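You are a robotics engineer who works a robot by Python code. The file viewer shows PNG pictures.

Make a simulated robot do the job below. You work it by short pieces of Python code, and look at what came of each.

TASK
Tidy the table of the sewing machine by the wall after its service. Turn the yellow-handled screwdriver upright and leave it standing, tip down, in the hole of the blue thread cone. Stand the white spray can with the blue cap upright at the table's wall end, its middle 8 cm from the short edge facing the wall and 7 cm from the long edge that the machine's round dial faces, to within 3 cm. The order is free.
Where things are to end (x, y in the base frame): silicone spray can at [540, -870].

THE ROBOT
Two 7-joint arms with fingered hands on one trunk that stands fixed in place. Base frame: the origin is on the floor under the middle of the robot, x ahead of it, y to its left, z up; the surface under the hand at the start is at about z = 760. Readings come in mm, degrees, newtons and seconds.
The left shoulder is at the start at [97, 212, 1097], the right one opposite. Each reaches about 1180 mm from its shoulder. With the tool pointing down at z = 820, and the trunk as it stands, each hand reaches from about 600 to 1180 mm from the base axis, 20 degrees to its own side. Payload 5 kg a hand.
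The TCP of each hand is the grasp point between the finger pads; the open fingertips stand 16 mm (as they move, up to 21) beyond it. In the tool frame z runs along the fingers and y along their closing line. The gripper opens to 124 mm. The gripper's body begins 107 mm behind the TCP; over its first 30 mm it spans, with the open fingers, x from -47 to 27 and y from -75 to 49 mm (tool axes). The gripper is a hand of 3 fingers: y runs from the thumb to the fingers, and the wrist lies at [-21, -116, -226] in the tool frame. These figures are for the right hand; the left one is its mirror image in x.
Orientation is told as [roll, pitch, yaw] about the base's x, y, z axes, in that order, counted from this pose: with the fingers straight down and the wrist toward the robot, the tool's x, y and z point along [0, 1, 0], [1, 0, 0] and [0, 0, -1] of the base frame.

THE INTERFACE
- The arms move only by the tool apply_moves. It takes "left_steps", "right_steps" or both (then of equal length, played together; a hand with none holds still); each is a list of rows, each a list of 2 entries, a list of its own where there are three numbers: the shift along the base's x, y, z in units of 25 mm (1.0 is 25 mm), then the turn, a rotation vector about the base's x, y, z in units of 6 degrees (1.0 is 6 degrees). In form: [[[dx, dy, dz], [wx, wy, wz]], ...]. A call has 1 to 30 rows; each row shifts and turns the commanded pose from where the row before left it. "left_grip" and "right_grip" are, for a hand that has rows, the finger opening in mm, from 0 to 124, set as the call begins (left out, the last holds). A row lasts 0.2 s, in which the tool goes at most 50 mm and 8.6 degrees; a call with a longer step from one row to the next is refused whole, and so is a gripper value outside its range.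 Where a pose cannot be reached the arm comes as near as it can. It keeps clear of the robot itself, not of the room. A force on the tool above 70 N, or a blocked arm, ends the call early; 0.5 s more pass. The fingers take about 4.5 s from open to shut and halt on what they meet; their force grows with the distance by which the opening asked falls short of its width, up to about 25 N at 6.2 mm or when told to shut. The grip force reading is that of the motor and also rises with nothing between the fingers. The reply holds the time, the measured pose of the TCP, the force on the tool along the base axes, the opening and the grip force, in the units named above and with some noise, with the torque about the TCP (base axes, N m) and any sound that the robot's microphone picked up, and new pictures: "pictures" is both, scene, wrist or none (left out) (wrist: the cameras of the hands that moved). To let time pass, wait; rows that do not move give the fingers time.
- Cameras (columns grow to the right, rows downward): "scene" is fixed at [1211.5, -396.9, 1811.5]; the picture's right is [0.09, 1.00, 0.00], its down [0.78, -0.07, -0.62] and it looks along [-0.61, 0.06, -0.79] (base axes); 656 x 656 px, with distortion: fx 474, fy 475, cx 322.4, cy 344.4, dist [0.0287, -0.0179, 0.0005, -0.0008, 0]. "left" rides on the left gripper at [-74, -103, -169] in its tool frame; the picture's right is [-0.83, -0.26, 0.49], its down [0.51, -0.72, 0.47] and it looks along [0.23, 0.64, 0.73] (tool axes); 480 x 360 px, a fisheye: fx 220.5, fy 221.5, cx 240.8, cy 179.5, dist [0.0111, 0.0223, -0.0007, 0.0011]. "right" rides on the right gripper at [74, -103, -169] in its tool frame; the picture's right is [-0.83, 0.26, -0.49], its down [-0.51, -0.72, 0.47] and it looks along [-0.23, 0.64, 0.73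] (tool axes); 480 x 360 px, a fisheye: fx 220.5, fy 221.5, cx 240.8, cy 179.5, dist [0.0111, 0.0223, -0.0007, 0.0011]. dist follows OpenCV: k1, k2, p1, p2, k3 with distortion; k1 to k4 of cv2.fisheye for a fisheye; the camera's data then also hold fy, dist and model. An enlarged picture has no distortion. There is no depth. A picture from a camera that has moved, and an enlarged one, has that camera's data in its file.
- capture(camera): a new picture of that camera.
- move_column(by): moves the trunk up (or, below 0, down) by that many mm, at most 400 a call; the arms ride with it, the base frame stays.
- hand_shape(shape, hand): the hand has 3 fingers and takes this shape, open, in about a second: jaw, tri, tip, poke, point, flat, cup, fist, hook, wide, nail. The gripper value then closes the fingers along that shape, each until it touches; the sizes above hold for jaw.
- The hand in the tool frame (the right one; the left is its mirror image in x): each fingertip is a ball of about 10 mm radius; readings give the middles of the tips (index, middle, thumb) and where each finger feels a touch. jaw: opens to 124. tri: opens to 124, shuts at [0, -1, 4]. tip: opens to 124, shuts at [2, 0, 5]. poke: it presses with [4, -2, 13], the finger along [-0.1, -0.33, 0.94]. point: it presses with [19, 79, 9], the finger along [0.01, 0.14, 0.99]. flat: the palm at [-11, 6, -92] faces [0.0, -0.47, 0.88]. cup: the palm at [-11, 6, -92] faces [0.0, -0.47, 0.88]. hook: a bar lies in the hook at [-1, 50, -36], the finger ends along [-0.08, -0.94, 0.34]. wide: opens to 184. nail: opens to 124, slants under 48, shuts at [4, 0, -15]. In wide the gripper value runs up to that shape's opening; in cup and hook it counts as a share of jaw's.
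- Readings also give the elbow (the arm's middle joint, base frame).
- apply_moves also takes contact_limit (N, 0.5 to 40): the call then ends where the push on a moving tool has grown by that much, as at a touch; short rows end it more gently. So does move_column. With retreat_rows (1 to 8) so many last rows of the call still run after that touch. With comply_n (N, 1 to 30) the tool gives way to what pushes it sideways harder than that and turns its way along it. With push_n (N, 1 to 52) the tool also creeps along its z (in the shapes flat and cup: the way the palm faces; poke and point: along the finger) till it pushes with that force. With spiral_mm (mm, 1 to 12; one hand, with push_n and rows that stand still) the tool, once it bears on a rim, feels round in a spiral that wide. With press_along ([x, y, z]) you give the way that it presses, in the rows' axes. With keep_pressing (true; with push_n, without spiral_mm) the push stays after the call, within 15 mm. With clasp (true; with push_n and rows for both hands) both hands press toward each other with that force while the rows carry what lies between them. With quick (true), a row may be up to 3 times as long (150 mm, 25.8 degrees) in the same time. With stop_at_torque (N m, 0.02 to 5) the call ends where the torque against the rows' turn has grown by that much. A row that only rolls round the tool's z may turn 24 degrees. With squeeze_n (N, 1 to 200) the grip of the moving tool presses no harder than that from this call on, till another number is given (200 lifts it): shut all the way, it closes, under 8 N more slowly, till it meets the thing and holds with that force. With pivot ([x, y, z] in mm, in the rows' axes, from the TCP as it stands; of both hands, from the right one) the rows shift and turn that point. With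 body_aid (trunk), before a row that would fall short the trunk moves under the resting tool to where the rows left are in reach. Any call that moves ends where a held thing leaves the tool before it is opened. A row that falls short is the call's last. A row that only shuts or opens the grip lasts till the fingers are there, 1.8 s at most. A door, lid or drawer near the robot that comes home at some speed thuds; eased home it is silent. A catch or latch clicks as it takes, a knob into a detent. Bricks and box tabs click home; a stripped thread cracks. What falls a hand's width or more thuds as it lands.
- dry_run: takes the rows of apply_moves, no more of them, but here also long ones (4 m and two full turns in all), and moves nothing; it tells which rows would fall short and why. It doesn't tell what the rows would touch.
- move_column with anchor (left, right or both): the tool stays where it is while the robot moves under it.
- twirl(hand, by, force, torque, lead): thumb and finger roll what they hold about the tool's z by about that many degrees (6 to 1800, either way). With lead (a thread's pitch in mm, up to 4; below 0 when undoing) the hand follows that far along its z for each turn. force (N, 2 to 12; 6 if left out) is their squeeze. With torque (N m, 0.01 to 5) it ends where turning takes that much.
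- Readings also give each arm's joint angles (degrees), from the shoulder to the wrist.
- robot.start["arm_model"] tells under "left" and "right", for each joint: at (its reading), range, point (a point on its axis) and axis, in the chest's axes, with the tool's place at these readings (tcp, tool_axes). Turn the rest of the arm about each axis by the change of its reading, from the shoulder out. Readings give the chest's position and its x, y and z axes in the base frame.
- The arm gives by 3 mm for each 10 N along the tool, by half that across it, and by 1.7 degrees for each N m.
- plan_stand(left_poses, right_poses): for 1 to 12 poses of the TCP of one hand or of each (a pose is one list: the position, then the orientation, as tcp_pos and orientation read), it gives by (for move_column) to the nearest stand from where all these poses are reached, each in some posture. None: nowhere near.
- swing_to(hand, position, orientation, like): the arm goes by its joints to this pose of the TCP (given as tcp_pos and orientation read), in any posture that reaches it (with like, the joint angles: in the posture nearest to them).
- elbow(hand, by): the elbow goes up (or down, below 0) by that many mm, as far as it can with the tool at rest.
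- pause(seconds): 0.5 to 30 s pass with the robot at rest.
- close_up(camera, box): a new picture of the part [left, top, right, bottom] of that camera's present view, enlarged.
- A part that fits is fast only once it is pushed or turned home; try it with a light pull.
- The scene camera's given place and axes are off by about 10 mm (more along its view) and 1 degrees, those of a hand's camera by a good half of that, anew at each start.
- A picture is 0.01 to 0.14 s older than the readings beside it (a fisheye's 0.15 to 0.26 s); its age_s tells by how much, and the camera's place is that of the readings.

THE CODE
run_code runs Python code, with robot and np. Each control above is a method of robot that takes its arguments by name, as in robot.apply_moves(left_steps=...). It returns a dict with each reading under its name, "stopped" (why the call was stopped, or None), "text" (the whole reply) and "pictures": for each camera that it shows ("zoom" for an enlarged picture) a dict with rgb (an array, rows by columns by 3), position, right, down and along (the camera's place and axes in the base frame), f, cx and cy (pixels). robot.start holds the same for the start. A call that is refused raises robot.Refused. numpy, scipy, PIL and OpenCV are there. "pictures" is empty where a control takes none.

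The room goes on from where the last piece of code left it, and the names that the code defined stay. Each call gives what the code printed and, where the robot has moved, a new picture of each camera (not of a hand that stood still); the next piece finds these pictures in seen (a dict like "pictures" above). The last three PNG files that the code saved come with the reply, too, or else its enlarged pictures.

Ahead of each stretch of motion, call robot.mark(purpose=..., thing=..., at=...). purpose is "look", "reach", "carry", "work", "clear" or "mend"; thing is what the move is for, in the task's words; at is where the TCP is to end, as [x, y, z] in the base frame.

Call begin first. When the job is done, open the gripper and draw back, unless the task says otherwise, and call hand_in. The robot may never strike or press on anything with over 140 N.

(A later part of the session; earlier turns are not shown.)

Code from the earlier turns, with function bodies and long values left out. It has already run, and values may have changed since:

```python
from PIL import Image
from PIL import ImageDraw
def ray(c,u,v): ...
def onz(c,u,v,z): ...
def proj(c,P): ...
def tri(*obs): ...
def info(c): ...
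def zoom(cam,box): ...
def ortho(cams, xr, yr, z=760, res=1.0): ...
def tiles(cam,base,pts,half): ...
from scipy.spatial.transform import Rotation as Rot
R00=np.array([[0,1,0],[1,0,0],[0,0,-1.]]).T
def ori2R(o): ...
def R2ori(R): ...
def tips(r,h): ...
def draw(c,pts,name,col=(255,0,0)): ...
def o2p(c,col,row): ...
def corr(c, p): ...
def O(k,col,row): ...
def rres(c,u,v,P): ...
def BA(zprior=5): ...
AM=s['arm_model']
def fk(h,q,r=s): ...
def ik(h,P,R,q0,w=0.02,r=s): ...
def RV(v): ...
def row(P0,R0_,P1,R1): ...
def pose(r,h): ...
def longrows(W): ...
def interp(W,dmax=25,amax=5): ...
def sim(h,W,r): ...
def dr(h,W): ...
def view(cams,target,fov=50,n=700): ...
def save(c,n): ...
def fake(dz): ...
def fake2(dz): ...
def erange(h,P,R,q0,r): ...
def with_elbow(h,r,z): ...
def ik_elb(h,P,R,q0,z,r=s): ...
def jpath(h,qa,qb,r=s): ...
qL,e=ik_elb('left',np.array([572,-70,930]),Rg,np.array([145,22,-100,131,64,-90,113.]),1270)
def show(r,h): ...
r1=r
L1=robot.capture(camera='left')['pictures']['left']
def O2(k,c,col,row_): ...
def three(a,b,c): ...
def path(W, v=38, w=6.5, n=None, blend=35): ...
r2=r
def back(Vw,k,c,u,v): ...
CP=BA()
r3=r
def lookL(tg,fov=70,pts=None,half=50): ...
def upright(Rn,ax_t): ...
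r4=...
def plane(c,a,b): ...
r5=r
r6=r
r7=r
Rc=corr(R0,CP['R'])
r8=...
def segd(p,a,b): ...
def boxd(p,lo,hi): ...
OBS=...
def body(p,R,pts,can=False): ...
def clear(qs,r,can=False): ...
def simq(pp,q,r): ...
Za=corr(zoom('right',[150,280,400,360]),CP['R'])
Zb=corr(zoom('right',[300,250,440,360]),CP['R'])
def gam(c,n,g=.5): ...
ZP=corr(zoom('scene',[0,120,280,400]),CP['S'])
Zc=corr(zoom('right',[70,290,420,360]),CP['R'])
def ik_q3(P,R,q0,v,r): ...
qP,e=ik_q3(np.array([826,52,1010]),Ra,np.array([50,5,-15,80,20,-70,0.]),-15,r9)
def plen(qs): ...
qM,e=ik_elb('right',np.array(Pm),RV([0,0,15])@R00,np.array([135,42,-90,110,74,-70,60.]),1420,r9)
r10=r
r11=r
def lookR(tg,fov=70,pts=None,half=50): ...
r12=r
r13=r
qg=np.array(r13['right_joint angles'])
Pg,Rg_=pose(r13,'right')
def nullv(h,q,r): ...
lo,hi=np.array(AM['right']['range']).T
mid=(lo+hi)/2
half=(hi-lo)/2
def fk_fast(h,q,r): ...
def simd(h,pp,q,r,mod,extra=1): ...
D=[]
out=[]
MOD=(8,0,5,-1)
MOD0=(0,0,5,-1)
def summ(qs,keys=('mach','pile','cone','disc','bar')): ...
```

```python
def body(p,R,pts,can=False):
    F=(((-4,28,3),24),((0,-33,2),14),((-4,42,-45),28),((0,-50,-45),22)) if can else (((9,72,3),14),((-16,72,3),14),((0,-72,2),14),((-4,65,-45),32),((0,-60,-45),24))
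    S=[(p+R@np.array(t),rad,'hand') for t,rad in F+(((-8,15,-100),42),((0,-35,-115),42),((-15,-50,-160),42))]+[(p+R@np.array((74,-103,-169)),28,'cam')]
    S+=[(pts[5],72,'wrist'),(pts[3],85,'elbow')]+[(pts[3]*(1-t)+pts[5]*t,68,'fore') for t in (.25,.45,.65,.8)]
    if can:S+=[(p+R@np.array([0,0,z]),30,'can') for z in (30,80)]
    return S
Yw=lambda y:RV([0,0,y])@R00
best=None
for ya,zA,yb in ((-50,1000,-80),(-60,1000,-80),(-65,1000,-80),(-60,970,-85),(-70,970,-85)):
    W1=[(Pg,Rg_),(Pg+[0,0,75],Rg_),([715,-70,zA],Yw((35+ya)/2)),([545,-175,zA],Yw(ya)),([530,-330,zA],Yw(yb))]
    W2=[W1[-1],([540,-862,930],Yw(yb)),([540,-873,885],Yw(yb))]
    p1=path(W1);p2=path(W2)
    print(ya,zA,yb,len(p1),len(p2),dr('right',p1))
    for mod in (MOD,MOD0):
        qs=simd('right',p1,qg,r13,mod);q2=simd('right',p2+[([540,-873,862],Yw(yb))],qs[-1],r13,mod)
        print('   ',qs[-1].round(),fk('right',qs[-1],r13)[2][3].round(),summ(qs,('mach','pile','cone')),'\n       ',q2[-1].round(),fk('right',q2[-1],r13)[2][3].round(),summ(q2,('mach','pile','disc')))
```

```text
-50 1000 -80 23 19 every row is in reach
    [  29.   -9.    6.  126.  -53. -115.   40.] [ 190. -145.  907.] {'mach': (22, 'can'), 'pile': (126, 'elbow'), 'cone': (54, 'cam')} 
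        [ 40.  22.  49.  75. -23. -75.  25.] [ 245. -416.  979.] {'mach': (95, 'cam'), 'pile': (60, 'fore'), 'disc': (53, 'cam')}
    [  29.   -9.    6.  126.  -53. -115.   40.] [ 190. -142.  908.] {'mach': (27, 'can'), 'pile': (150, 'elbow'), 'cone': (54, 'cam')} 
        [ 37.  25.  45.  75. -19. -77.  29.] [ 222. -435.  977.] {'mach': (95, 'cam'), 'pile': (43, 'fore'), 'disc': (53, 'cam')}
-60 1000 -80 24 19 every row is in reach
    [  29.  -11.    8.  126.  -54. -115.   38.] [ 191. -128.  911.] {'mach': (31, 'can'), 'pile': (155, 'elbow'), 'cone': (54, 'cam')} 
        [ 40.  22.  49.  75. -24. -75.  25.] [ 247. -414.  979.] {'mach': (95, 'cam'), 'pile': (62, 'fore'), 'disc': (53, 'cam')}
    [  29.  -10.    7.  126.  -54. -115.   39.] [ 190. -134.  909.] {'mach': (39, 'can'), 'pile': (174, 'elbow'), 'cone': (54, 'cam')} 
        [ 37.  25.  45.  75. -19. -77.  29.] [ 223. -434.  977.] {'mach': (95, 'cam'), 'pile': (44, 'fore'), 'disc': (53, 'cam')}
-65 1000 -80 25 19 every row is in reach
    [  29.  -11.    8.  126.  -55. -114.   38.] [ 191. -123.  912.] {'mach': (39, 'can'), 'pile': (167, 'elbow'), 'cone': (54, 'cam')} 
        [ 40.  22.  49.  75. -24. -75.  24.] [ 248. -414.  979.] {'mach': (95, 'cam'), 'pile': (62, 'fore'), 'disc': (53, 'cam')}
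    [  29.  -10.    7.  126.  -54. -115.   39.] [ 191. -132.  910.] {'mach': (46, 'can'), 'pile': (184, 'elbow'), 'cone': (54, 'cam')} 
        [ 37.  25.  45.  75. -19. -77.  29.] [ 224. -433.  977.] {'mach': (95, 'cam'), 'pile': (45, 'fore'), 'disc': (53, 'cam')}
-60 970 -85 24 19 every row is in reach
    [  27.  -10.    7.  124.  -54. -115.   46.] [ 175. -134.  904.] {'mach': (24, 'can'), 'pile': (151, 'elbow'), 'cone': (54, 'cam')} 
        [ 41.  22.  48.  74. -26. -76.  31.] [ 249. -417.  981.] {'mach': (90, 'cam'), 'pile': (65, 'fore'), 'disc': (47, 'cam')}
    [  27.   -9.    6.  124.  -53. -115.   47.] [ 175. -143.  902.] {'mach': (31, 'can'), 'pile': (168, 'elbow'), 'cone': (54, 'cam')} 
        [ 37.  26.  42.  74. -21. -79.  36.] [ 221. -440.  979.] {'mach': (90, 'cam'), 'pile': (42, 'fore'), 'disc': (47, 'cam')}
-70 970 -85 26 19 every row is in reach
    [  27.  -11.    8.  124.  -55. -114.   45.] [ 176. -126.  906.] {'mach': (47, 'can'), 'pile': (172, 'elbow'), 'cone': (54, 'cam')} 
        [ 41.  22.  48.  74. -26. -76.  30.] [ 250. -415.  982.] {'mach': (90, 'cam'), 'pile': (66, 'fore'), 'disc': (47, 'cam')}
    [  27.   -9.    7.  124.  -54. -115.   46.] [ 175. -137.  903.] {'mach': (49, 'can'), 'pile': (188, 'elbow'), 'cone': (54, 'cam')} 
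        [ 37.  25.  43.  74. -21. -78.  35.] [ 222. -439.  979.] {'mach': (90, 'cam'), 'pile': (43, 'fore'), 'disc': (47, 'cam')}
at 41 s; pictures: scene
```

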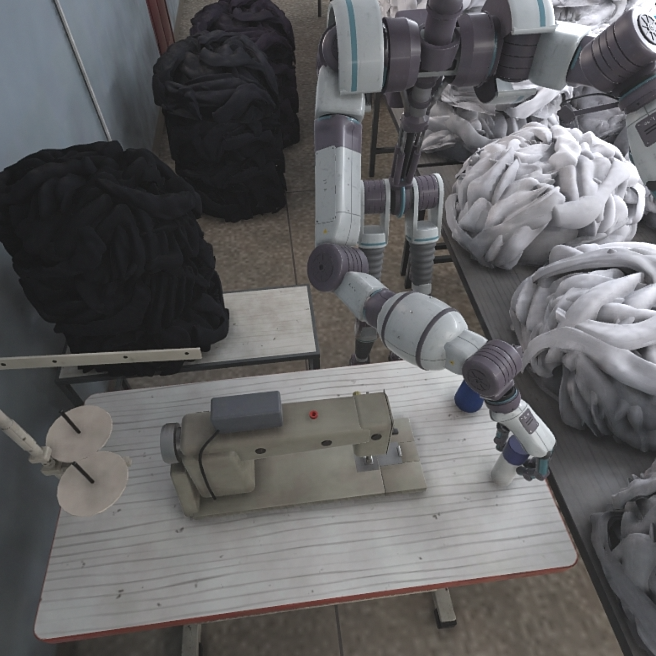

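```python
ya,zA,yb=-62,985,-78
W1=[(Pg,Rg_),(Pg+[0,0,30],Rg_),(Pg+[-5,-10,85],Yw(18)),([715,-70,zA],Yw(-28)),([545,-175,zA],Yw(ya)),([530,-330,zA],Yw(yb))]
p1=path(W1,blend=25);print(len(p1),dr('right',p1))
qs=simd('right',p1,qg,r13,MOD);q0s,e=simq(p1,qg,r13);print(e,summ(q0s))
for i in range(2,len(p1),2):
    P,R=p1[i];q=q0s[i];prof=[]
    for v in range(20,-100,-10):
        qq,e=ik_q3(P,R,q,v,r13);prof.append(int(qq[5]) if e<.5 else None)
    print(i,P.round(),R2ori(R)[2].round(),'q2,3,6',qs[i-1][[1,2,5]].round(),prof)
for ex in (-25,-50):
    print(dr('right',p1+[(p1[-1][0],Yw(yb+ex))]))
```

```text
24 every row is in reach
0.0 {'mach': (54, 'hand'), 'pile': (218, 'elbow'), 'cone': (48, 'cam'), 'disc': (396, 'hand'), 'bar': (279, 'hand')}
2 [824.  52. 890.] 33.0 q2,3,6 [ 10. -41. -68.] [None, None, -77, -76, -74, -71, -67, -63, -59, -54, -50, -45]
4 [820.  45. 933.] 22.0 q2,3,6 [ 10. -40. -74.] [None, None, -80, -80, -79, -77, -74, -70, -66, -62, -57, -53]
6 [801.  23. 954.] 10.0 q2,3,6 [ 11. -40. -82.] [None, None, -82, -84, -85, -84, -81, -78, -75, -71, -67, -62]
8 [773.  -7. 964.] -3.0 q2,3,6 [ 13. -39. -90.] [None, None, -85, -88, -91, -91, -90, -87, -84, -80, -76, -72]
10 [745. -38. 974.] -15.0 q2,3,6 [ 14. -38. -99.] [None, None, None, -93, -97, -99, -98, -96, -94, -90, -86, -82]
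12 [713. -69. 983.] -27.0 q2,3,6 [  15.  -37. -108.] [None, None, None, -98, -104, -107, -107, -106, -103, -100, -96, -92]
14 [ 656. -106.  985.] -40.0 q2,3,6 [  16.  -36. -115.] [None, None, None, -104, -112, None, None, None, -114, -111, -106, -102]
16 [ 595. -144.  985.] -52.0 q2,3,6 [  15.  -32. -115.] [None, None, None, -109, None, None, None, None, None, None, None, None]
18 [ 547. -191.  985.] -63.0 q2,3,6 [   8.  -22. -115.] [None, None, None, None, None, None, None, None, None, None, None, None]
20 [ 537. -261.  985.] -71.0 q2,3,6 [  -2.   -6. -115.] [None, None, -112, None, None, None, None, None, None, None, None, None]
22 [ 531. -320.  985.] -77.0 q2,3,6 [  -7.    4. -115.] [None, -108, None, None, None, None, None, None, None, None, None, None]
every row is in reach
right hand would fall short: row 24 (row 24: joint 2, 6 at its end (1 is at the shoulder); short by 1.0 mm and 11.0 degrees; another posture of the arm reaches the last pose; with body_aid the robot looks for a place from which the rows are in reach)
at 41 s; pictures: scene
```

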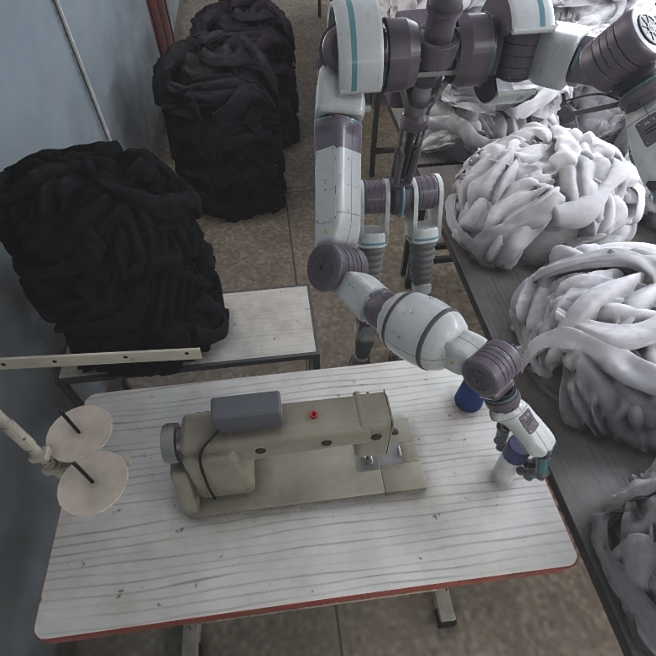

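```python
for Lf,yl in (([815,35,950],22),([760,-30,975],-10)):
  pl=path([(Pg,Rg_),(Pg+[0,0,45],Rg_),(Lf,Yw(yl))],blend=20)
  ql=simd('right',pl,qg,r13,MOD);print(Lf,len(pl),ql[-1].round(),summ(ql,('mach','cone')))
  for A,ya,v in (([540,-175,985],-60,-6),([530,-200,970],-60,-4),([545,-160,985],-55,-8)):
    qA,e=ik_q3(np.array(A),Yw(ya),np.array([30,-10,v,120,-52,-110,47.]),v,r13)
    b=[ql[-1]*(1-t)+qA*t for t in np.linspace(0,1,21)]
    tl_=max(np.degrees(np.arccos(-fk('right',q,r13)[1][2,2].clip(-1,1))) for q in b)
    print('  ',A,round(e,1),qA.round(),fk('right',qA,r13)[2][3].round(),'tilt',round(tl_),summ(b,('mach','cone','pile')))
  jpath('right',ql[-1],qA,r13)
```

```text
[815, 35, 950] 7 [ 58.  12. -41.  83.  27. -76.  18.] {'mach': (84, 'fore'), 'cone': (53, 'cam')}
   [540, -175, 985] 0.0 [  22.  -21.   -6.  127.  -56. -107.   34.] [133. -39. 919.] tilt 9 {'mach': (73, 'hand'), 'cone': (46, 'hand'), 'pile': (265, 'elbow')}
   [530, -200, 970] 0.0 [  20.  -19.   -4.  128.  -53. -106.   34.] [120. -57. 909.] tilt 8 {'mach': (57, 'hand'), 'cone': (47, 'hand'), 'pile': (265, 'elbow')}
   [545, -160, 985] 0.0 [  22.  -19.   -8.  127.  -53. -107.   32.] [133. -49. 915.] tilt 8 {'mach': (80, 'hand'), 'cone': (36, 'hand'), 'pile': (265, 'elbow')}
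   [815.  35. 950.] [ 0.  0. 22.] elb [ 382. -288. 1042.] wr [ 716.  -28. 1175.]
   [795.  51. 962.] [-1. -3. 18.] elb [ 360. -257. 1012.] wr [ 681.   -3. 1182.]
   [776.  54. 976.] [-2. -5. 13.] elb [ 335. -227.  986.] wr [ 647.   11. 1191.]
   [756.  43. 990.] [-1. -7.  5.] elb [ 306. -197.  964.] wr [ 615.   14. 1201.]
   [ 732.   18. 1001.] [-0. -8. -4.] elb [ 274. -166.  945.] wr [ 584.    8. 1208.]
   [ 701.  -19. 1006.] [  1.  -8. -15.] elb [ 240. -136.  931.] wr [ 555.   -6. 1214.]
   [ 661.  -64. 1005.] [  2.  -6. -27.] elb [ 205. -107.  921.] wr [ 525.  -26. 1216.]
   [ 610. -112.  997.] [  2.  -3. -41.] elb [169. -78. 915.] wr [ 494.  -50. 1215.]
   [ 545. -160.  985.] [ -0.  -0. -55.] elb [133. -49. 915.] wr [ 461.  -77. 1210.]
[760, -30, 975] 12 [ 53.  14. -39.  98.   9. -95.  47.] {'mach': (84, 'fore'), 'cone': (54, 'cam')}
   [540, -175, 985] 0.0 [  22.  -21.   -6.  127.  -56. -107.   34.] [133. -39. 919.] tilt 9 {'mach': (75, 'hand'), 'cone': (54, 'hand'), 'pile': (228, 'elbow')}
   [530, -200, 970] 0.0 [  20.  -19.   -4.  128.  -53. -106.   34.] [120. -57. 909.] tilt 9 {'mach': (61, 'hand'), 'cone': (56, 'hand'), 'pile': (228, 'elbow')}
   [545, -160, 985] 0.0 [  22.  -19.   -8.  127.  -53. -107.   32.] [133. -49. 915.] tilt 9 {'mach': (81, 'hand'), 'cone': (46, 'hand'), 'pile': (228, 'elbow')}
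   [760. -30. 975.] [ -0.   0. -10.] elb [ 350. -306. 1013.] wr [ 642.  -31. 1200.]
   [747. -16. 989.] [  1.  -3. -12.] elb [ 331. -274.  988.] wr [ 617.  -16. 1207.]
   [ 732.  -14. 1001.] [  2.  -5. -15.] elb [ 308. -241.  967.] wr [ 593.   -8. 1214.]
   [ 715.  -21. 1011.] [  4.  -7. -19.] elb [ 283. -209.  948.] wr [ 570.   -8. 1220.]
   [ 694.  -38. 1017.] [  5.  -7. -25.] elb [ 255. -176.  933.] wr [ 548.  -14. 1223.]
   [ 668.  -63. 1017.] [  5.  -6. -32.] elb [ 226. -144.  922.] wr [ 527.  -25. 1225.]
   [ 635.  -93. 1011.] [  5.  -5. -39.] elb [ 195. -112.  916.] wr [ 506.  -40. 1223.]
   [ 595. -126. 1000.] [  3.  -3. -47.] elb [164. -80. 913.] wr [ 484.  -58. 1218.]
   [ 545. -160.  985.] [ -0.  -0. -55.] elb [133. -49. 915.] wr [ 461.  -77. 1210.]
at 41 s; pictures: none, as the robot has not moved
```

```python
zA=965
W1=[(Pg,Rg_),(Pg+[0,0,25],Rg_),(Pg+[-8,-20,85],Yw(0)),([745,-55,zA],Yw(-58)),([545,-165,zA],Yw(-62)),([530,-330,zA],Yw(-76))]
p1=path(W1,blend=22,w=7.6);print(len(p1),dr('right',p1),max(np.linalg.norm(x[1])*6 for x in longrows(p1)))
qs=simd('right',p1,qg,r13,MOD);q0s,e=simq(p1,qg,r13);print(e,summ(q0s,('mach','cone','pile','lefthand')))
for i in range(6,len(p1),2):
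    P,R=p1[i];q=q0s[i];prof=[]
    for v in range(10,-100,-10):
        qq,e=ik_q3(P,R,q,v,r13);prof.append(int(qq[5]) if e<.5 else None)
    print(i,P.round(),R2ori(R)[2].round(),'q2,3,6',qs[i-1][[1,2,5]].round(),q[[1,2,5]].round(),fk('right',q,r13)[2][3].round(),prof)
print(dr('right',p1+[(p1[-1][0],Yw(-135))]))
```

```text
27 every row is in reach 7.426551189298815
0.0 {'mach': (54, 'hand'), 'cone': (48, 'cam'), 'pile': (275, 'elbow'), 'lefthand': (99, 'wrist')}
6 [817.  35. 940.] 4.0 q2,3,6 [  8. -40. -82.] [  7. -38. -82.] [ 370. -248. 1021.] [None, -79, -81, -83, -83, -81, -79, -76, -73, -69, -65]
8 [803.  16. 950.] -11.0 q2,3,6 [  8. -40. -91.] [  6. -37. -91.] [ 363. -239. 1013.] [None, None, -85, -89, -90, -90, -89, -86, -83, -80, -76]
10 [785.  -6. 955.] -26.0 q2,3,6 [   7.  -39. -100.] [  5. -36. -99.] [ 354. -229. 1004.] [None, None, -90, -95, -98, -99, -99, -97, -94, -90, -86]
12 [766. -29. 960.] -41.0 q2,3,6 [   6.  -38. -109.] [   3.  -35. -108.] [ 349. -218.  999.] [None, None, -96, -102, -106, -108, -108, -107, -104, -100, -96]
14 [745. -52. 964.] -55.0 q2,3,6 [   4.  -36. -115.] [  -1.  -29. -115.] [ 333. -187.  986.] [None, None, -103, -110, None, None, None, None, -113, -109, -104]
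16 [690. -85. 965.] -59.0 q2,3,6 [   5.  -33. -115.] [  -8.  -19. -115.] [ 269. -137.  947.] [None, None, -106, None, None, None, None, None, None, None, None]
18 [ 625. -121.  965.] -60.0 q2,3,6 [   4.  -27. -115.] [ -10.  -16. -115.] [ 210. -122.  919.] [None, None, -108, None, None, None, None, None, None, None, None]
20 [ 562. -158.  965.] -62.0 q2,3,6 [  -1.  -19. -115.] [ -10.  -13. -115.] [ 157. -119.  901.] [None, None, -110, None, None, None, None, None, None, None, None]
22 [ 540. -222.  965.] -67.0 q2,3,6 [  -6.   -9. -115.] [  -9.   -7. -115.] [ 145. -136.  895.] [None, -104, None, None, None, None, None, None, None, None, None]
24 [ 533. -296.  965.] -73.0 q2,3,6 [  -6.    1. -115.] [  -6.    1. -115.] [ 152. -163.  893.] [-102, None, None, None, None, None, None, None, None, None, None]
26 [ 530. -330.  965.] -76.0 q2,3,6 [  -6.    5. -114.] [  -4.    4. -115.] [ 156. -177.  893.] [-107, None, None, None, None, None, None, None, None, None, None]
right hand would fall short: row 27 (row 27: joint 2, 6 at its end (1 is at the shoulder); short by 1.0 mm and 16.0 degrees; another posture of the arm reaches the last pose; with body_aid the robot looks for a place from which the rows are in reach)
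at 41 s; pictures: scene
```

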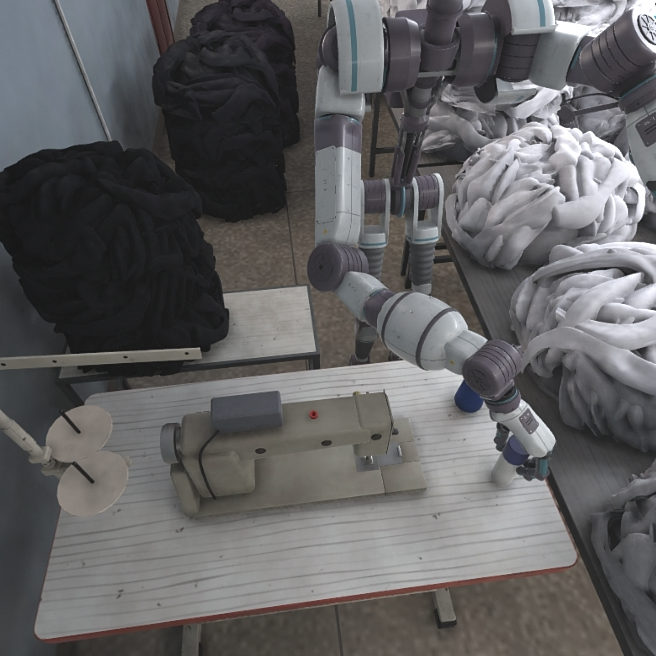

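```python
p1=path([(Pg,Rg_),(Pg+[0,0,25],Rg_),(Pg+[-8,-20,85],Yw(3)),([760,-35,962],Yw(-42))],blend=22,w=7.3)
robot.mark(purpose='carry',thing='white spray can with the blue cap',at=[540,-873,862])
r=robot.apply_moves(right_steps=longrows(p1));show(r,'right');r14=r
P,R=pose(r,'right')
V14=lookR(P,60,[P-[0,0,70],P+[0,0,30]]);save(V14,'a.png')
ZS14=corr(zoom('scene',[420,320,570,470]),CP['S']);save(ZS14,'b.png')
```

```text
None {'t': 43.8, 'tcp_pos': [759.4, -34.8, 963.9], 'orientation': [0.0, -0.1, -42.4], 'force': [0.1, -0.6, -1.5], 'moment': [0.0, 0.01, 0.0], 'width': 35.8, 'grip_force': 24.9, 'shape': 'jaw', 'fingertips': [[8.0, 26.0, 4.5], [-15.1, 25.8, 5.0], [0.4, -33.4, 4.4]], 'touch': [[5.3, 19.4, 5.7], [-14.9, 18.6, 5.3], [-2.3, -26.2, 3.7]], 'joint angles': [53.5, 6.3, -38.2, 91.1, -7.8, -110.4, 69.8], 'elbow': [360.2, -242.0, 1011.1], "right joints allow a turn about the tool's z of": [10.0, -250.0], 'chest position': [7.9, 0.3, 1357.9]}
at 44 s; pictures: scene, right, a.png, b.png
```

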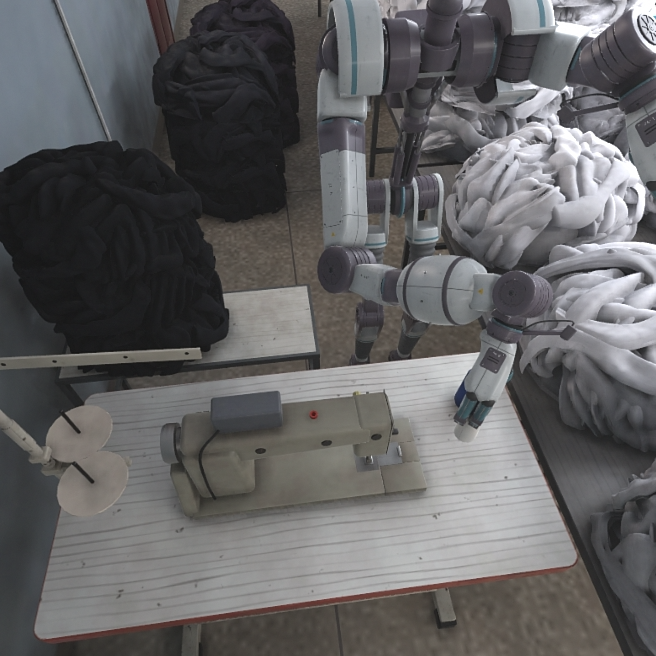

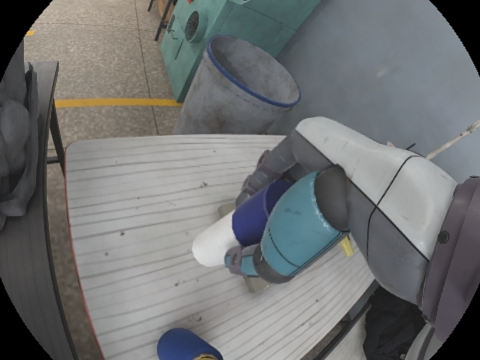

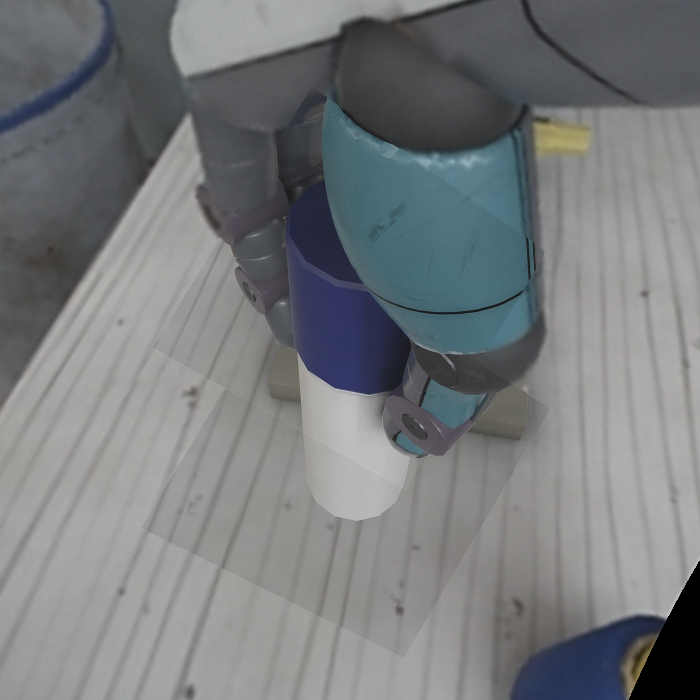

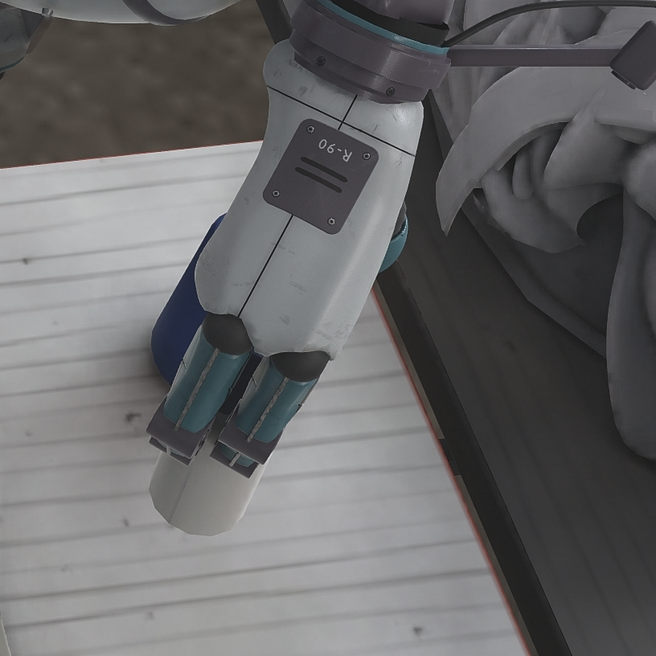

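```python
qa=np.array(r14['right_joint angles'])
A=[665,-98,962]
qA,e=ik_q3(np.array(A),Yw(-58),qa,-15,r14)
b=[qa*(1-t)+qA*t for t in np.linspace(0,1,15)];c=summ(b,('mach','cone','pile'));print(qA.round(),e,c);jpath('right',qa,qA,r14)
if min(v[0] for v in c.values())>35:
    robot.mark(purpose='carry',thing='white spray can with the blue cap',at=[540,-873,862])
    r=robot.swing_to(hand='right',position=A,orientation=[0,0,-58],like=qA.tolist());show(r,'right');r15=r
```

```text
[  35.  -12.  -15.  105.  -44. -112.   52.] 5.22440451074119e-13 {'mach': (58, 'hand'), 'cone': (47, 'hand'), 'pile': (289, 'elbow')}
   [760. -35. 964.] [ -0.   0. -42.] elb [ 359. -242. 1008.] wr [ 661.   27. 1190.]
   [753. -32. 969.] [  1.  -0. -43.] elb [ 346. -224.  995.] wr [ 650.   30. 1193.]
   [746. -32. 973.] [  2.  -1. -44.] elb [ 332. -207.  983.] wr [ 640.   30. 1196.]
   [737. -36. 976.] [  2.  -1. -46.] elb [ 318. -190.  972.] wr [ 630.   28. 1198.]
   [726. -43. 977.] [  3.  -1. -47.] elb [ 302. -173.  962.] wr [ 621.   24. 1199.]
   [714. -53. 976.] [  3.  -1. -50.] elb [ 286. -155.  953.] wr [ 612.   18. 1198.]
   [700. -66. 973.] [  2.  -1. -52.] elb [ 269. -138.  946.] wr [ 604.   10. 1196.]
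   [684. -81. 969.] [  1.  -0. -55.] elb [ 252. -122.  939.] wr [ 595.   -0. 1193.]
   [665. -98. 962.] [ -0.  -0. -58.] elb [ 234. -105.  934.] wr [ 586.  -11. 1187.]
None {'t': 46.5, 'tcp_pos': [664.6, -98.1, 962.0], 'orientation': [0.2, 0.0, -57.9], 'force': [-0.1, 0.6, -2.0], 'moment': [0.0, 0.01, -0.03], 'width': 35.8, 'grip_force': 25.3, 'shape': 'jaw', 'fingertips': [[8.0, 26.0, 4.5], [-15.1, 25.8, 5.0], [0.4, -33.4, 4.4]], 'touch': [[6.1, 19.4, 4.8], [-12.8, 18.5, 5.6], [-1.6, -26.6, 3.8]], 'joint angles': [87.8, 30.9, -91.9, 105.3, 47.1, -109.1, 129.9], 'elbow': [437.5, -425.2, 1240.4], 'chest position': [8.1, -0.8, 1358.9]}
at 46 s; pictures: scene, right
```

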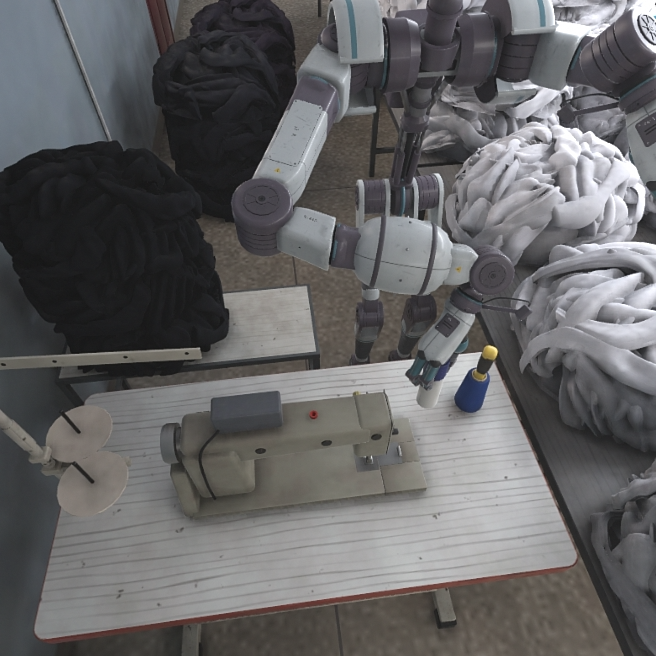

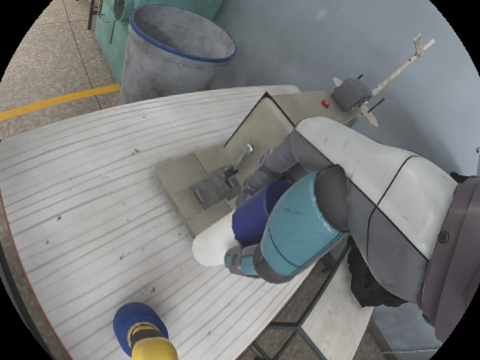

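```python
print([l for l in r15['text'].split('\n') if 'sound' in l or 'stop' in l])
qb=np.array(r15['right_joint angles'])
print(summ([qa*(1-t)+qb*t for t in np.linspace(0,1,21)]));jpath('right',qa,qb,r15)
ZS9=corr(zoom('scene',[435,330,525,420]),CP['S']);save(ZS9,'a.png')
def body(p,R,pts,can=False):
    F=(((-4,28,3),24),((0,-33,2),14),((-4,42,-45),28),((0,-50,-45),22)) if can else (((9,72,3),14),((-16,72,3),14),((0,-72,2),14),((-4,65,-45),32),((0,-60,-45),24))
    S=[(p+R@np.array(t),rad,'hand') for t,rad in F+(((-8,15,-100),42),((0,-35,-115),42),((-15,-50,-160),42))]+[(p+R@np.array((74,-103,-169)),28,'cam')]
    S+=[(pts[5],66,'wrist'),(pts[3],78,'elbow'),((pts[3]+pts[4])/2,58,'fore0'),(pts[4],55,'fore1')]+[(pts[4]*(1-t)+pts[5]*t,rad,'bulge') for t,rad in ((.3,72),(.42,80),(.55,74))]
    if can:S+=[(p+R@np.array([0,0,z]),30,'can') for z in (30,80)]
    return S
P15,R15=pose(r15,'right')
for ze in (1240,1400,1520):
  q0,e=ik_elb('right',P15,R15,qb,ze,r15);print(ze,q0.round(),round(e,1))
  for yb in (-90,-112):
    W=[(P15,R15),([540,-170,962],Yw(-58)),([530,-400,962],Yw(-72)),([535,-780,940],Yw(yb)),([540,-870,885],Yw(yb)),([540,-870,862],Yw(yb))]
    pp=path(W,blend=25)
    for nm,qs in (('drift',simd('right',pp,q0,r15,MOD,4)),('min',simq(pp,q0,r15)[0])):
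        print('   ',yb,nm,qs[-1].round(),[fk('right',q,r15)[2][3].round().tolist() for q in (qs[10],qs[16],qs[-1])],summ(qs,('mach','pile','disc')))
```

```text
[]
{'mach': (59, 'hand'), 'pile': (216, 'elbow'), 'cone': (32, 'hand'), 'disc': (403, 'elbow'), 'bar': (233, 'elbow')}
   [762. -36. 968.] [  0.  -0. -42.] elb [ 360. -243. 1010.] wr [ 661.   26. 1193.]
   [763. -13. 990.] [  3.  -1. -41.] elb [ 382. -265. 1035.] wr [ 649.   41. 1211.]
   [ 759.    3. 1003.] [  6.  -2. -41.] elb [ 400. -288. 1062.] wr [ 637.   51. 1221.]
   [ 749.   11. 1008.] [  7.  -2. -41.] elb [ 416. -311. 1091.] wr [ 625.   56. 1225.]
   [ 737.    8. 1006.] [  7.  -2. -42.] elb [ 428. -334. 1120.] wr [ 614.   55. 1223.]
   [722.  -4. 998.] [  6.  -1. -44.] elb [ 437. -358. 1150.] wr [ 604.   47. 1218.]
   [705. -26. 987.] [  5.  -0. -47.] elb [ 442. -381. 1181.] wr [ 597.   33. 1209.]
   [687. -58. 974.] [  3.  -0. -52.] elb [ 444. -404. 1212.] wr [ 591.   14. 1199.]
   [666. -98. 963.] [  0.  -0. -58.] elb [ 441. -427. 1242.] wr [ 586.  -12. 1188.]
1240 [  88.   31.  -92.  105.   47. -109.  130.] 0.0
    -90 drift [ 79.  79. -96.  74.  52. -63. 104.] [[233.0, -643.0, 1304.0], [120.0, -682.0, 1327.0], [138.0, -676.0, 1301.0]] {'mach': (55, 'hand'), 'pile': (-69, 'fore1'), 'disc': (43, 'cam')}
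    -90 min [ 79.  79. -96.  74.  52. -63. 104.] [[252.0, -630.0, 1279.0], [130.0, -680.0, 1319.0], [139.0, -676.0, 1301.0]] {'mach': (55, 'hand'), 'pile': (-69, 'fore1'), 'disc': (43, 'cam')}
    -112 drift [ 80.  74. -94.  67.  58. -76. 117.] [[233.0, -643.0, 1304.0], [143.0, -677.0, 1322.0], [178.0, -663.0, 1286.0]] {'mach': (55, 'hand'), 'pile': (-52, 'fore0'), 'disc': (37, 'cam')}
    -112 min [ 79.  74. -93.  67.  58. -77. 117.] [[252.0, -630.0, 1279.0], [148.0, -675.0, 1313.0], [178.0, -663.0, 1285.0]] {'mach': (55, 'hand'), 'pile': (-54, 'fore0'), 'disc': (37, 'cam')}
1400 [ 111.   25. -121.  105.   66.  -90.  143.] 0.0
    -90 drift [  90.   79. -109.   74.   54.  -62.  106.] [[260.0, -632.0, 1372.0], [128.0, -682.0, 1347.0], [146.0, -676.0, 1315.0]] {'mach': (55, 'hand'), 'pile': (-57, 'fore1'), 'disc': (43, 'cam')}
    -90 min [ 113.   75. -142.   74.   61.  -56.  110.] [[304.0, -601.0, 1409.0], [155.0, -674.0, 1378.0], [175.0, -669.0, 1353.0]] {'mach': (55, 'hand'), 'pile': (-21, 'fore1'), 'disc': (43, 'cam')}
    -112 drift [  89.   74. -108.   67.   62.  -74.  119.] [[261.0, -631.0, 1372.0], [153.0, -675.0, 1348.0], [188.0, -662.0, 1304.0]] {'mach': (55, 'hand'), 'pile': (-36, 'fore0'), 'disc': (37, 'cam')}
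    -112 min [ 108.   70. -138.   67.   72.  -67.  122.] [[304.0, -601.0, 1409.0], [178.0, -667.0, 1383.0], [218.0, -653.0, 1346.0]] {'mach': (55, 'hand'), 'pile': (8, 'fore0'), 'disc': (37, 'cam')}
1520 [ 127.   11. -143.  105.   80.  -69.  150.] 0.0
    -90 drift [  95.   79. -115.   74.   55.  -61.  106.] [[288.0, -608.0, 1434.0], [135.0, -680.0, 1362.0], [150.0, -675.0, 1321.0]] {'mach': (55, 'hand'), 'pile': (-52, 'fore1'), 'disc': (43, 'cam')}
    -90 min [ 117.   74. -147.   74.   62.  -54.  111.] [[329.0, -568.0, 1467.0], [164.0, -671.0, 1395.0], [182.0, -667.0, 1362.0]] {'mach': (55, 'hand'), 'pile': (-12, 'fore1'), 'disc': (43, 'cam')}
    -112 drift [  93.   73. -114.   67.   64.  -73.  119.] [[288.0, -607.0, 1434.0], [162.0, -673.0, 1368.0], [193.0, -661.0, 1312.0]] {'mach': (55, 'hand'), 'pile': (-29, 'fore0'), 'disc': (37, 'cam')}
    -112 min [ 112.   68. -145.   67.   75.  -64.  123.] [[329.0, -568.0, 1467.0], [190.0, -661.0, 1407.0], [230.0, -648.0, 1358.0]] {'mach': (55, 'hand'), 'pile': (23, 'fore0'), 'disc': (37, 'cam')}
at 46 s; pictures: a.png
```

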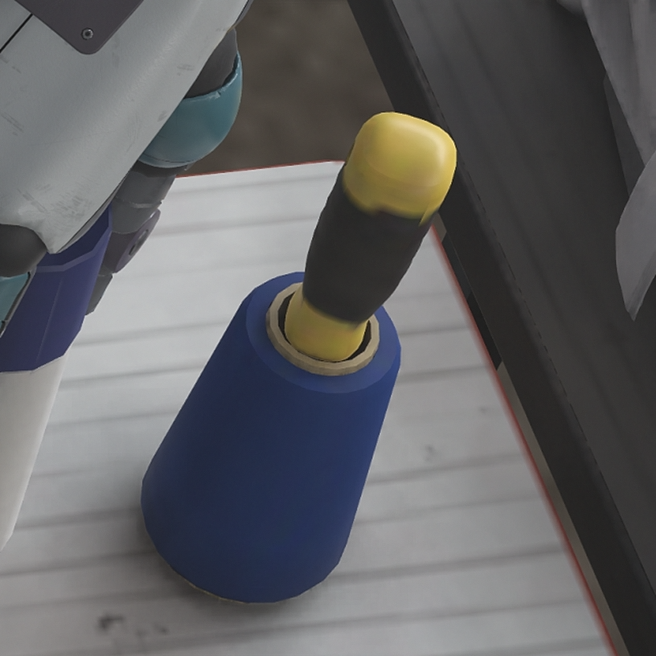

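```python
R15c=corr(robot.capture(camera='right')['pictures']['right'],CP['R'])
print(R15c['position'],proj(R15c,[[290,-740,1000],[250,-700,1200],[100,-650,1200],[0,-600,1000]]))
Zs=[corr(zoom('right',b),CP['R']) for b in ([330,240,420,330],[300,250,440,360],[150,280,400,360])]
VP2=view([R15c]+Zs,[200,-750,1000],60);gam(VP2,'a.png')
# scene picture with the planned forearm drawn in
im=Image.fromarray(np.clip(255*((ZP['rgb']-15.)/30.),0,255).astype(np.uint8));d=ImageDraw.Draw(im)
for q,col in (([112,68,-145,67,75,-64,123],'red'),([93,73,-114,67,64,-73,119],'blue')):
    for c,rad,nm in body(*fk('right',q,r15),True):
        u,v=proj(ZP,c);rr=rad*ZP['f']/((c-ZP['position'])@ZP['along']);d.ellipse([u-rr,v-rr,u+rr,v+rr],outline=col)
im.save('b.png')
VP3=view([Za,Zb,Zc],[280,-780,1020],32,800);Image.fromarray(np.clip(255*((VP3['rgb']-15.)/28.),0,255).astype(np.uint8)).save('c.png')
```

```text
[ 674.56682258   31.71124152 1133.00457669] [[435.81209217 210.10472957]
 [495.94339111 198.31542553]
 [514.17961548 245.47159837]
 [465.10175036 298.10779499]]
at 46 s; pictures: a.png, b.png, c.png
```

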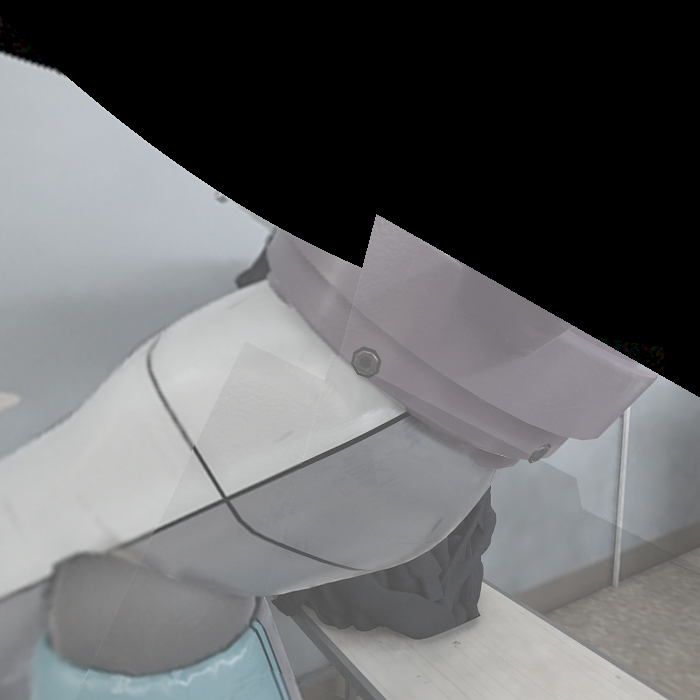

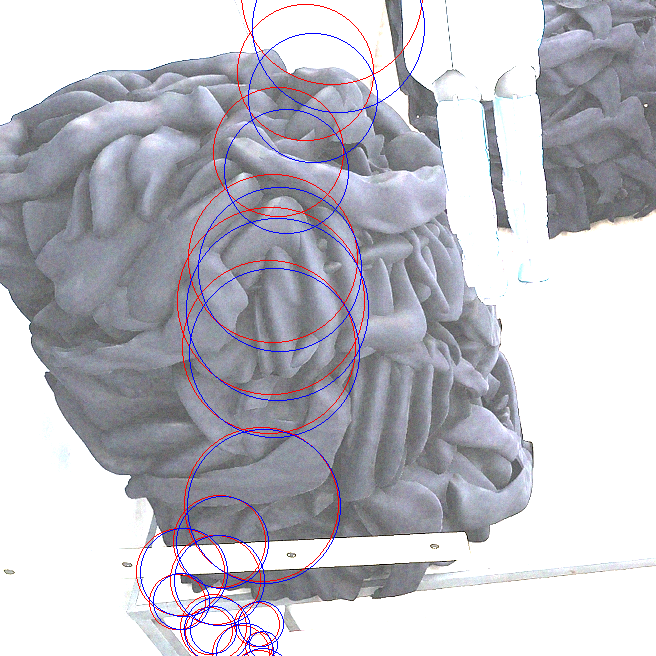

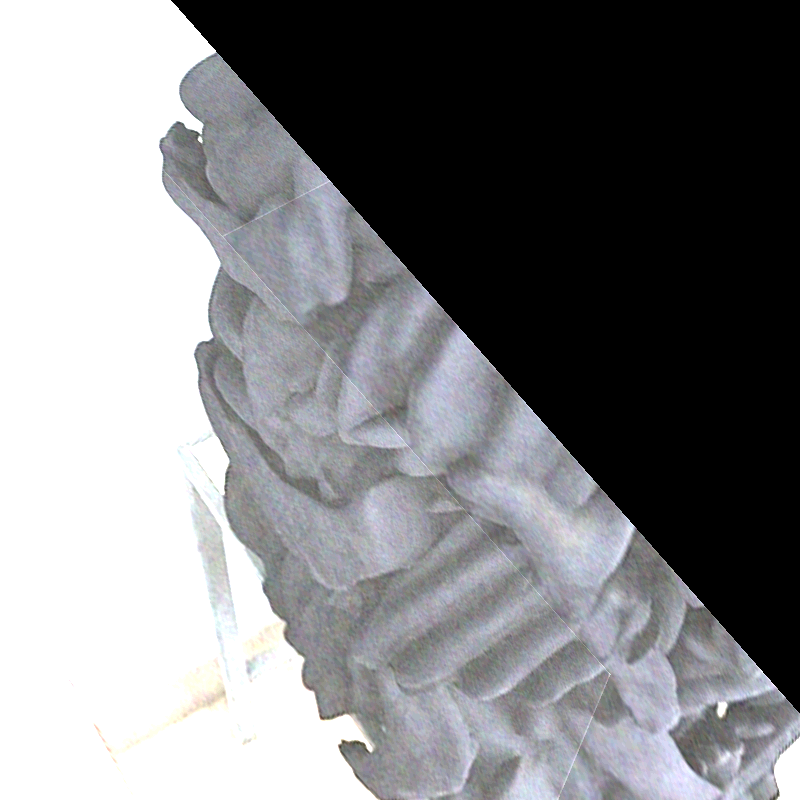

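```python
for a,b in (((425,338),(600,588)),((245,305),(345,300)),((205,250),(320,190)),((312,338),(400,425)),((338,345),(448,483)),((330,378),(400,482)),((275,250),(425,290)),((450,478),(620,715))):
    print(a,tri((ZP,*a),(VP3,*b)))
for px in ((235,283),(255,262),(272,235)):
    o,dd=ray(VP2,*px);print(px,[(o+dd*(y-o[1])/dd[1]).round().tolist() for y in (-800,-900,-1000)])
for px in ((494,505),(478,615)):
    o,dd=ray(VP2,*px);print(px,[(o+dd*(y-o[1])/dd[1]).round().tolist() for y in (-620,-700)])
for px in ((270,50),(340,70),(410,125),(445,200),(230,142),(340,175)):
    o,dd=ray(ZP,*px);print(px,[(o+dd*(x-o[0])/dd[0]).round().tolist() for x in (50,120,200,260)])
```

```text
(425, 338) (array([ 238.2, -659.3,  972.1]), [3.3, 3.3])
(245, 305) (array([ 295.2, -807.2, 1084.4]), [3.6, 3.6])
(205, 250) (array([ 300.8, -815.8, 1155.2]), [5.9, 5.9])
(312, 338) (array([ 294.2, -758.5, 1034.9]), [1.9, 1.9])
(338, 345) (array([ 280.5, -737.4, 1007.6]), [6.2, 6.2])
(330, 378) (array([ 291.8, -760.8,  977.4]), [1.0, 1.0])
(275, 250) (array([ 282.5, -758.4, 1133.8]), [7.9, 7.9])
(450, 478) (array([ 124.7, -717.6,  610.4]), [4.4, 4.4])
(235, 283) [[362.0, -800.0, 1103.0], [325.0, -900.0, 1099.0], [287.0, -1000.0, 1096.0]]
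(255, 262) [[331.0, -800.0, 1133.0], [290.0, -900.0, 1133.0], [248.0, -1000.0, 1133.0]]
(272, 235) [[303.0, -800.0, 1172.0], [259.0, -900.0, 1177.0], [214.0, -1000.0, 1181.0]]
(494, 505) [[17.0, -620.0, 759.0], [-64.0, -700.0, 713.0]]
(478, 615) [[43.0, -620.0, 583.0], [-34.0, -700.0, 515.0]]
(270, 50) [[50.0, -774.0, 1220.0], [120.0, -751.0, 1256.0], [200.0, -725.0, 1297.0], [260.0, -706.0, 1328.0]]
(340, 70) [[50.0, -710.0, 1192.0], [120.0, -691.0, 1230.0], [200.0, -670.0, 1273.0], [260.0, -654.0, 1305.0]]
(410, 125) [[50.0, -654.0, 1122.0], [120.0, -639.0, 1164.0], [200.0, -621.0, 1212.0], [260.0, -608.0, 1247.0]]
(445, 200) [[50.0, -638.0, 1021.0], [120.0, -624.0, 1069.0], [200.0, -607.0, 1124.0], [260.0, -595.0, 1165.0]]
(230, 142) [[50.0, -853.0, 1119.0], [120.0, -825.0, 1161.0], [200.0, -794.0, 1209.0], [260.0, -771.0, 1245.0]]
(340, 175) [[50.0, -748.0, 1066.0], [120.0, -727.0, 1112.0], [200.0, -703.0, 1163.0], [260.0, -685.0, 1202.0]]
at 46 s; pictures: none, as the robot has not moved
```

```python
robot.mark(purpose='carry',thing='white spray can with the blue cap',at=[542,-874,862])
r=robot.elbow(hand='right',by=250);show(r,'right');r16=r
PILE=np.array([(300,-816,1155),(282,-758,1134),(238,-659,972),(120,-750,1256),(120,-690,1225),(245,-778,1236),(230,-694,1182),(180,-612,1110),(294,-758,1035),(280,-737,1007),(120,-640,1164),(190,-740,1250),(290,-900,1133),(200,-850,1270)])
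OBS['pilepts']=lambda p:np.linalg.norm(PILE-p,axis=1).min()
P16,R16=pose(r16,'right');yb=-110
W=[(P16,R16),([542,-168,962],Yw(-58)),([535,-400,962],Yw(-74)),([542,-800,955],Yw(yb)),([542,-874,935],Yw(yb)),([542,-874,900],Yw(yb))]
pp=path(W,blend=22,v=37);print(len(pp),dr('right',pp+[([542,-874,855],Yw(yb))]))
q0=np.array(r16['right_joint angles'])
for nm,qs in (('drift',simd('right',pp,q0,r15,MOD,2)),('min',simq(pp,q0,r15)[0])):
    print(nm,qs[-1].round(),[fk('right',q,r15)[2][3].round().tolist() for q in (qs[10],qs[16],qs[-1])],summ(qs,('mach','pilepts','disc','cone','bar')))
```

```text
None {'t': 48.7, 'tcp_pos': [664.7, -97.3, 961.9], 'orientation': [0.1, 0.0, -57.9], 'force': [-0.1, 0.3, -1.4], 'moment': [-0.02, -0.02, -0.01], 'width': 35.7, 'grip_force': 24.8, 'shape': 'jaw', 'fingertips': [[8.0, 26.0, 4.5], [-15.1, 25.3, 5.0], [1.2, -32.9, 3.9]], 'touch': [[6.6, 18.7, 5.7], [-12.9, 19.6, 5.3], [-1.5, -25.5, 3.7]], 'joint angles': [122.5, 15.6, -137.3, 105.1, 75.5, -75.4, 147.8], 'elbow': [474.5, -316.9, 1489.0], 'chest position': [7.7, -1.3, 1359.1]}
28 every row is in reach
drift [  97.   76. -114.   70.   62.  -75.  116.] [[295.0, -606.0, 1417.0], [165.0, -672.0, 1365.0], [176.0, -668.0, 1325.0]] {'mach': (56, 'hand'), 'pilepts': (21, 'fore0'), 'disc': (41, 'cam'), 'cone': (58, 'hand'), 'bar': (112, 'cam')}
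min [ 118.   70. -146.   70.   73.  -67.  120.] [[344.0, -553.0, 1474.0], [199.0, -657.0, 1414.0], [209.0, -656.0, 1374.0]] {'mach': (56, 'hand'), 'pilepts': (65, 'fore1'), 'disc': (41, 'cam'), 'cone': (54, 'hand'), 'bar': (112, 'cam')}
at 49 s; pictures: scene
```

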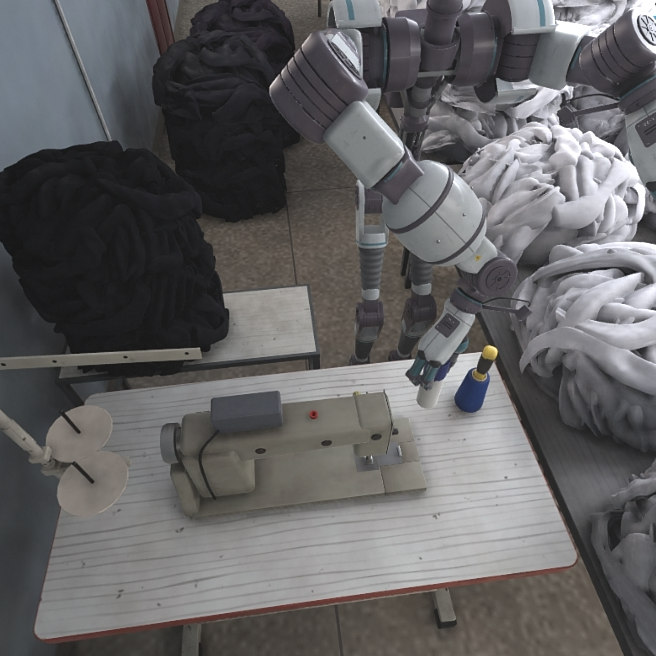

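```python
W=[(P16,R16),([542,-168,962],Yw(-58)),([538,-400,962],Yw(-78)),([545,-740,955],Yw(yb)),([543,-866,930],Yw(yb))]
pp=path(W,blend=22,v=37);t=dr('right',pp);print(len(pp),t)
c=summ(simd('right',pp,q0,r15,MOD,2),('mach','pilepts','disc','cone','bar'));print(c)
if t.startswith('every') and min(v[0] for v in c.values())>15:
    robot.mark(purpose='carry',thing='white spray can with the blue cap',at=[542,-874,862])
    r=robot.apply_moves(right_steps=longrows(pp));show(r,'right');r17=r
    P,R=pose(r,'right')
    ZS17=corr(zoom('scene',[40,280,220,460]),CP['S']);save(ZS17,'a.png')
    R17=robot.capture(camera='right')['pictures']['right']
    T17=tiles('right',R17,[(x,y,760) for x in (470,560,650) for y in (-760,-860,-950)],45)
    Image.fromarray(ortho([corr(c,CP['R']) for c in [R17]+T17],(400,800),(-1020,-620),res=.5)).save('b.png')
    qs,e=simq(path([(P,R),([542,-874,860],R)]),np.array(r['right_joint angles']),r);print(qs[-1].round(),summ(qs,('mach','pilepts','disc')))
```

```text
26 every row is in reach
{'mach': (56, 'hand'), 'pilepts': (24, 'fore0'), 'disc': (58, 'hand'), 'cone': (58, 'hand'), 'bar': (110, 'cam')}
None {'t': 54.2, 'tcp_pos': [544.1, -868.8, 929.7], 'orientation': [-0.3, -0.1, -109.9], 'force': [0.0, 0.7, -1.5], 'moment': [-0.01, 0.0, -0.01], 'width': 35.5, 'grip_force': 24.7, 'shape': 'jaw', 'fingertips': [[8.0, 26.0, 4.5], [-15.6, 25.8, 4.4], [0.5, -32.2, 3.5]], 'touch': [[6.0, 19.2, 5.0], [-13.7, 18.9, 4.6], [-1.9, -26.1, 4.0]], 'joint angles': [106.8, 76.0, -122.1, 72.0, 63.3, -76.8, 116.2], 'elbow': [170.8, -668.3, 1346.7], "right joints allow a turn about the tool's z of": [70.0, -80.0], 'chest position': [7.8, -0.9, 1358.8]}
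[  99.   72. -124.   66.   66.  -69.  118.] {'mach': (89, 'cam'), 'pilepts': (33, 'elbow'), 'disc': (34, 'cam')}
at 54 s; pictures: scene, right, a.png, b.png
```

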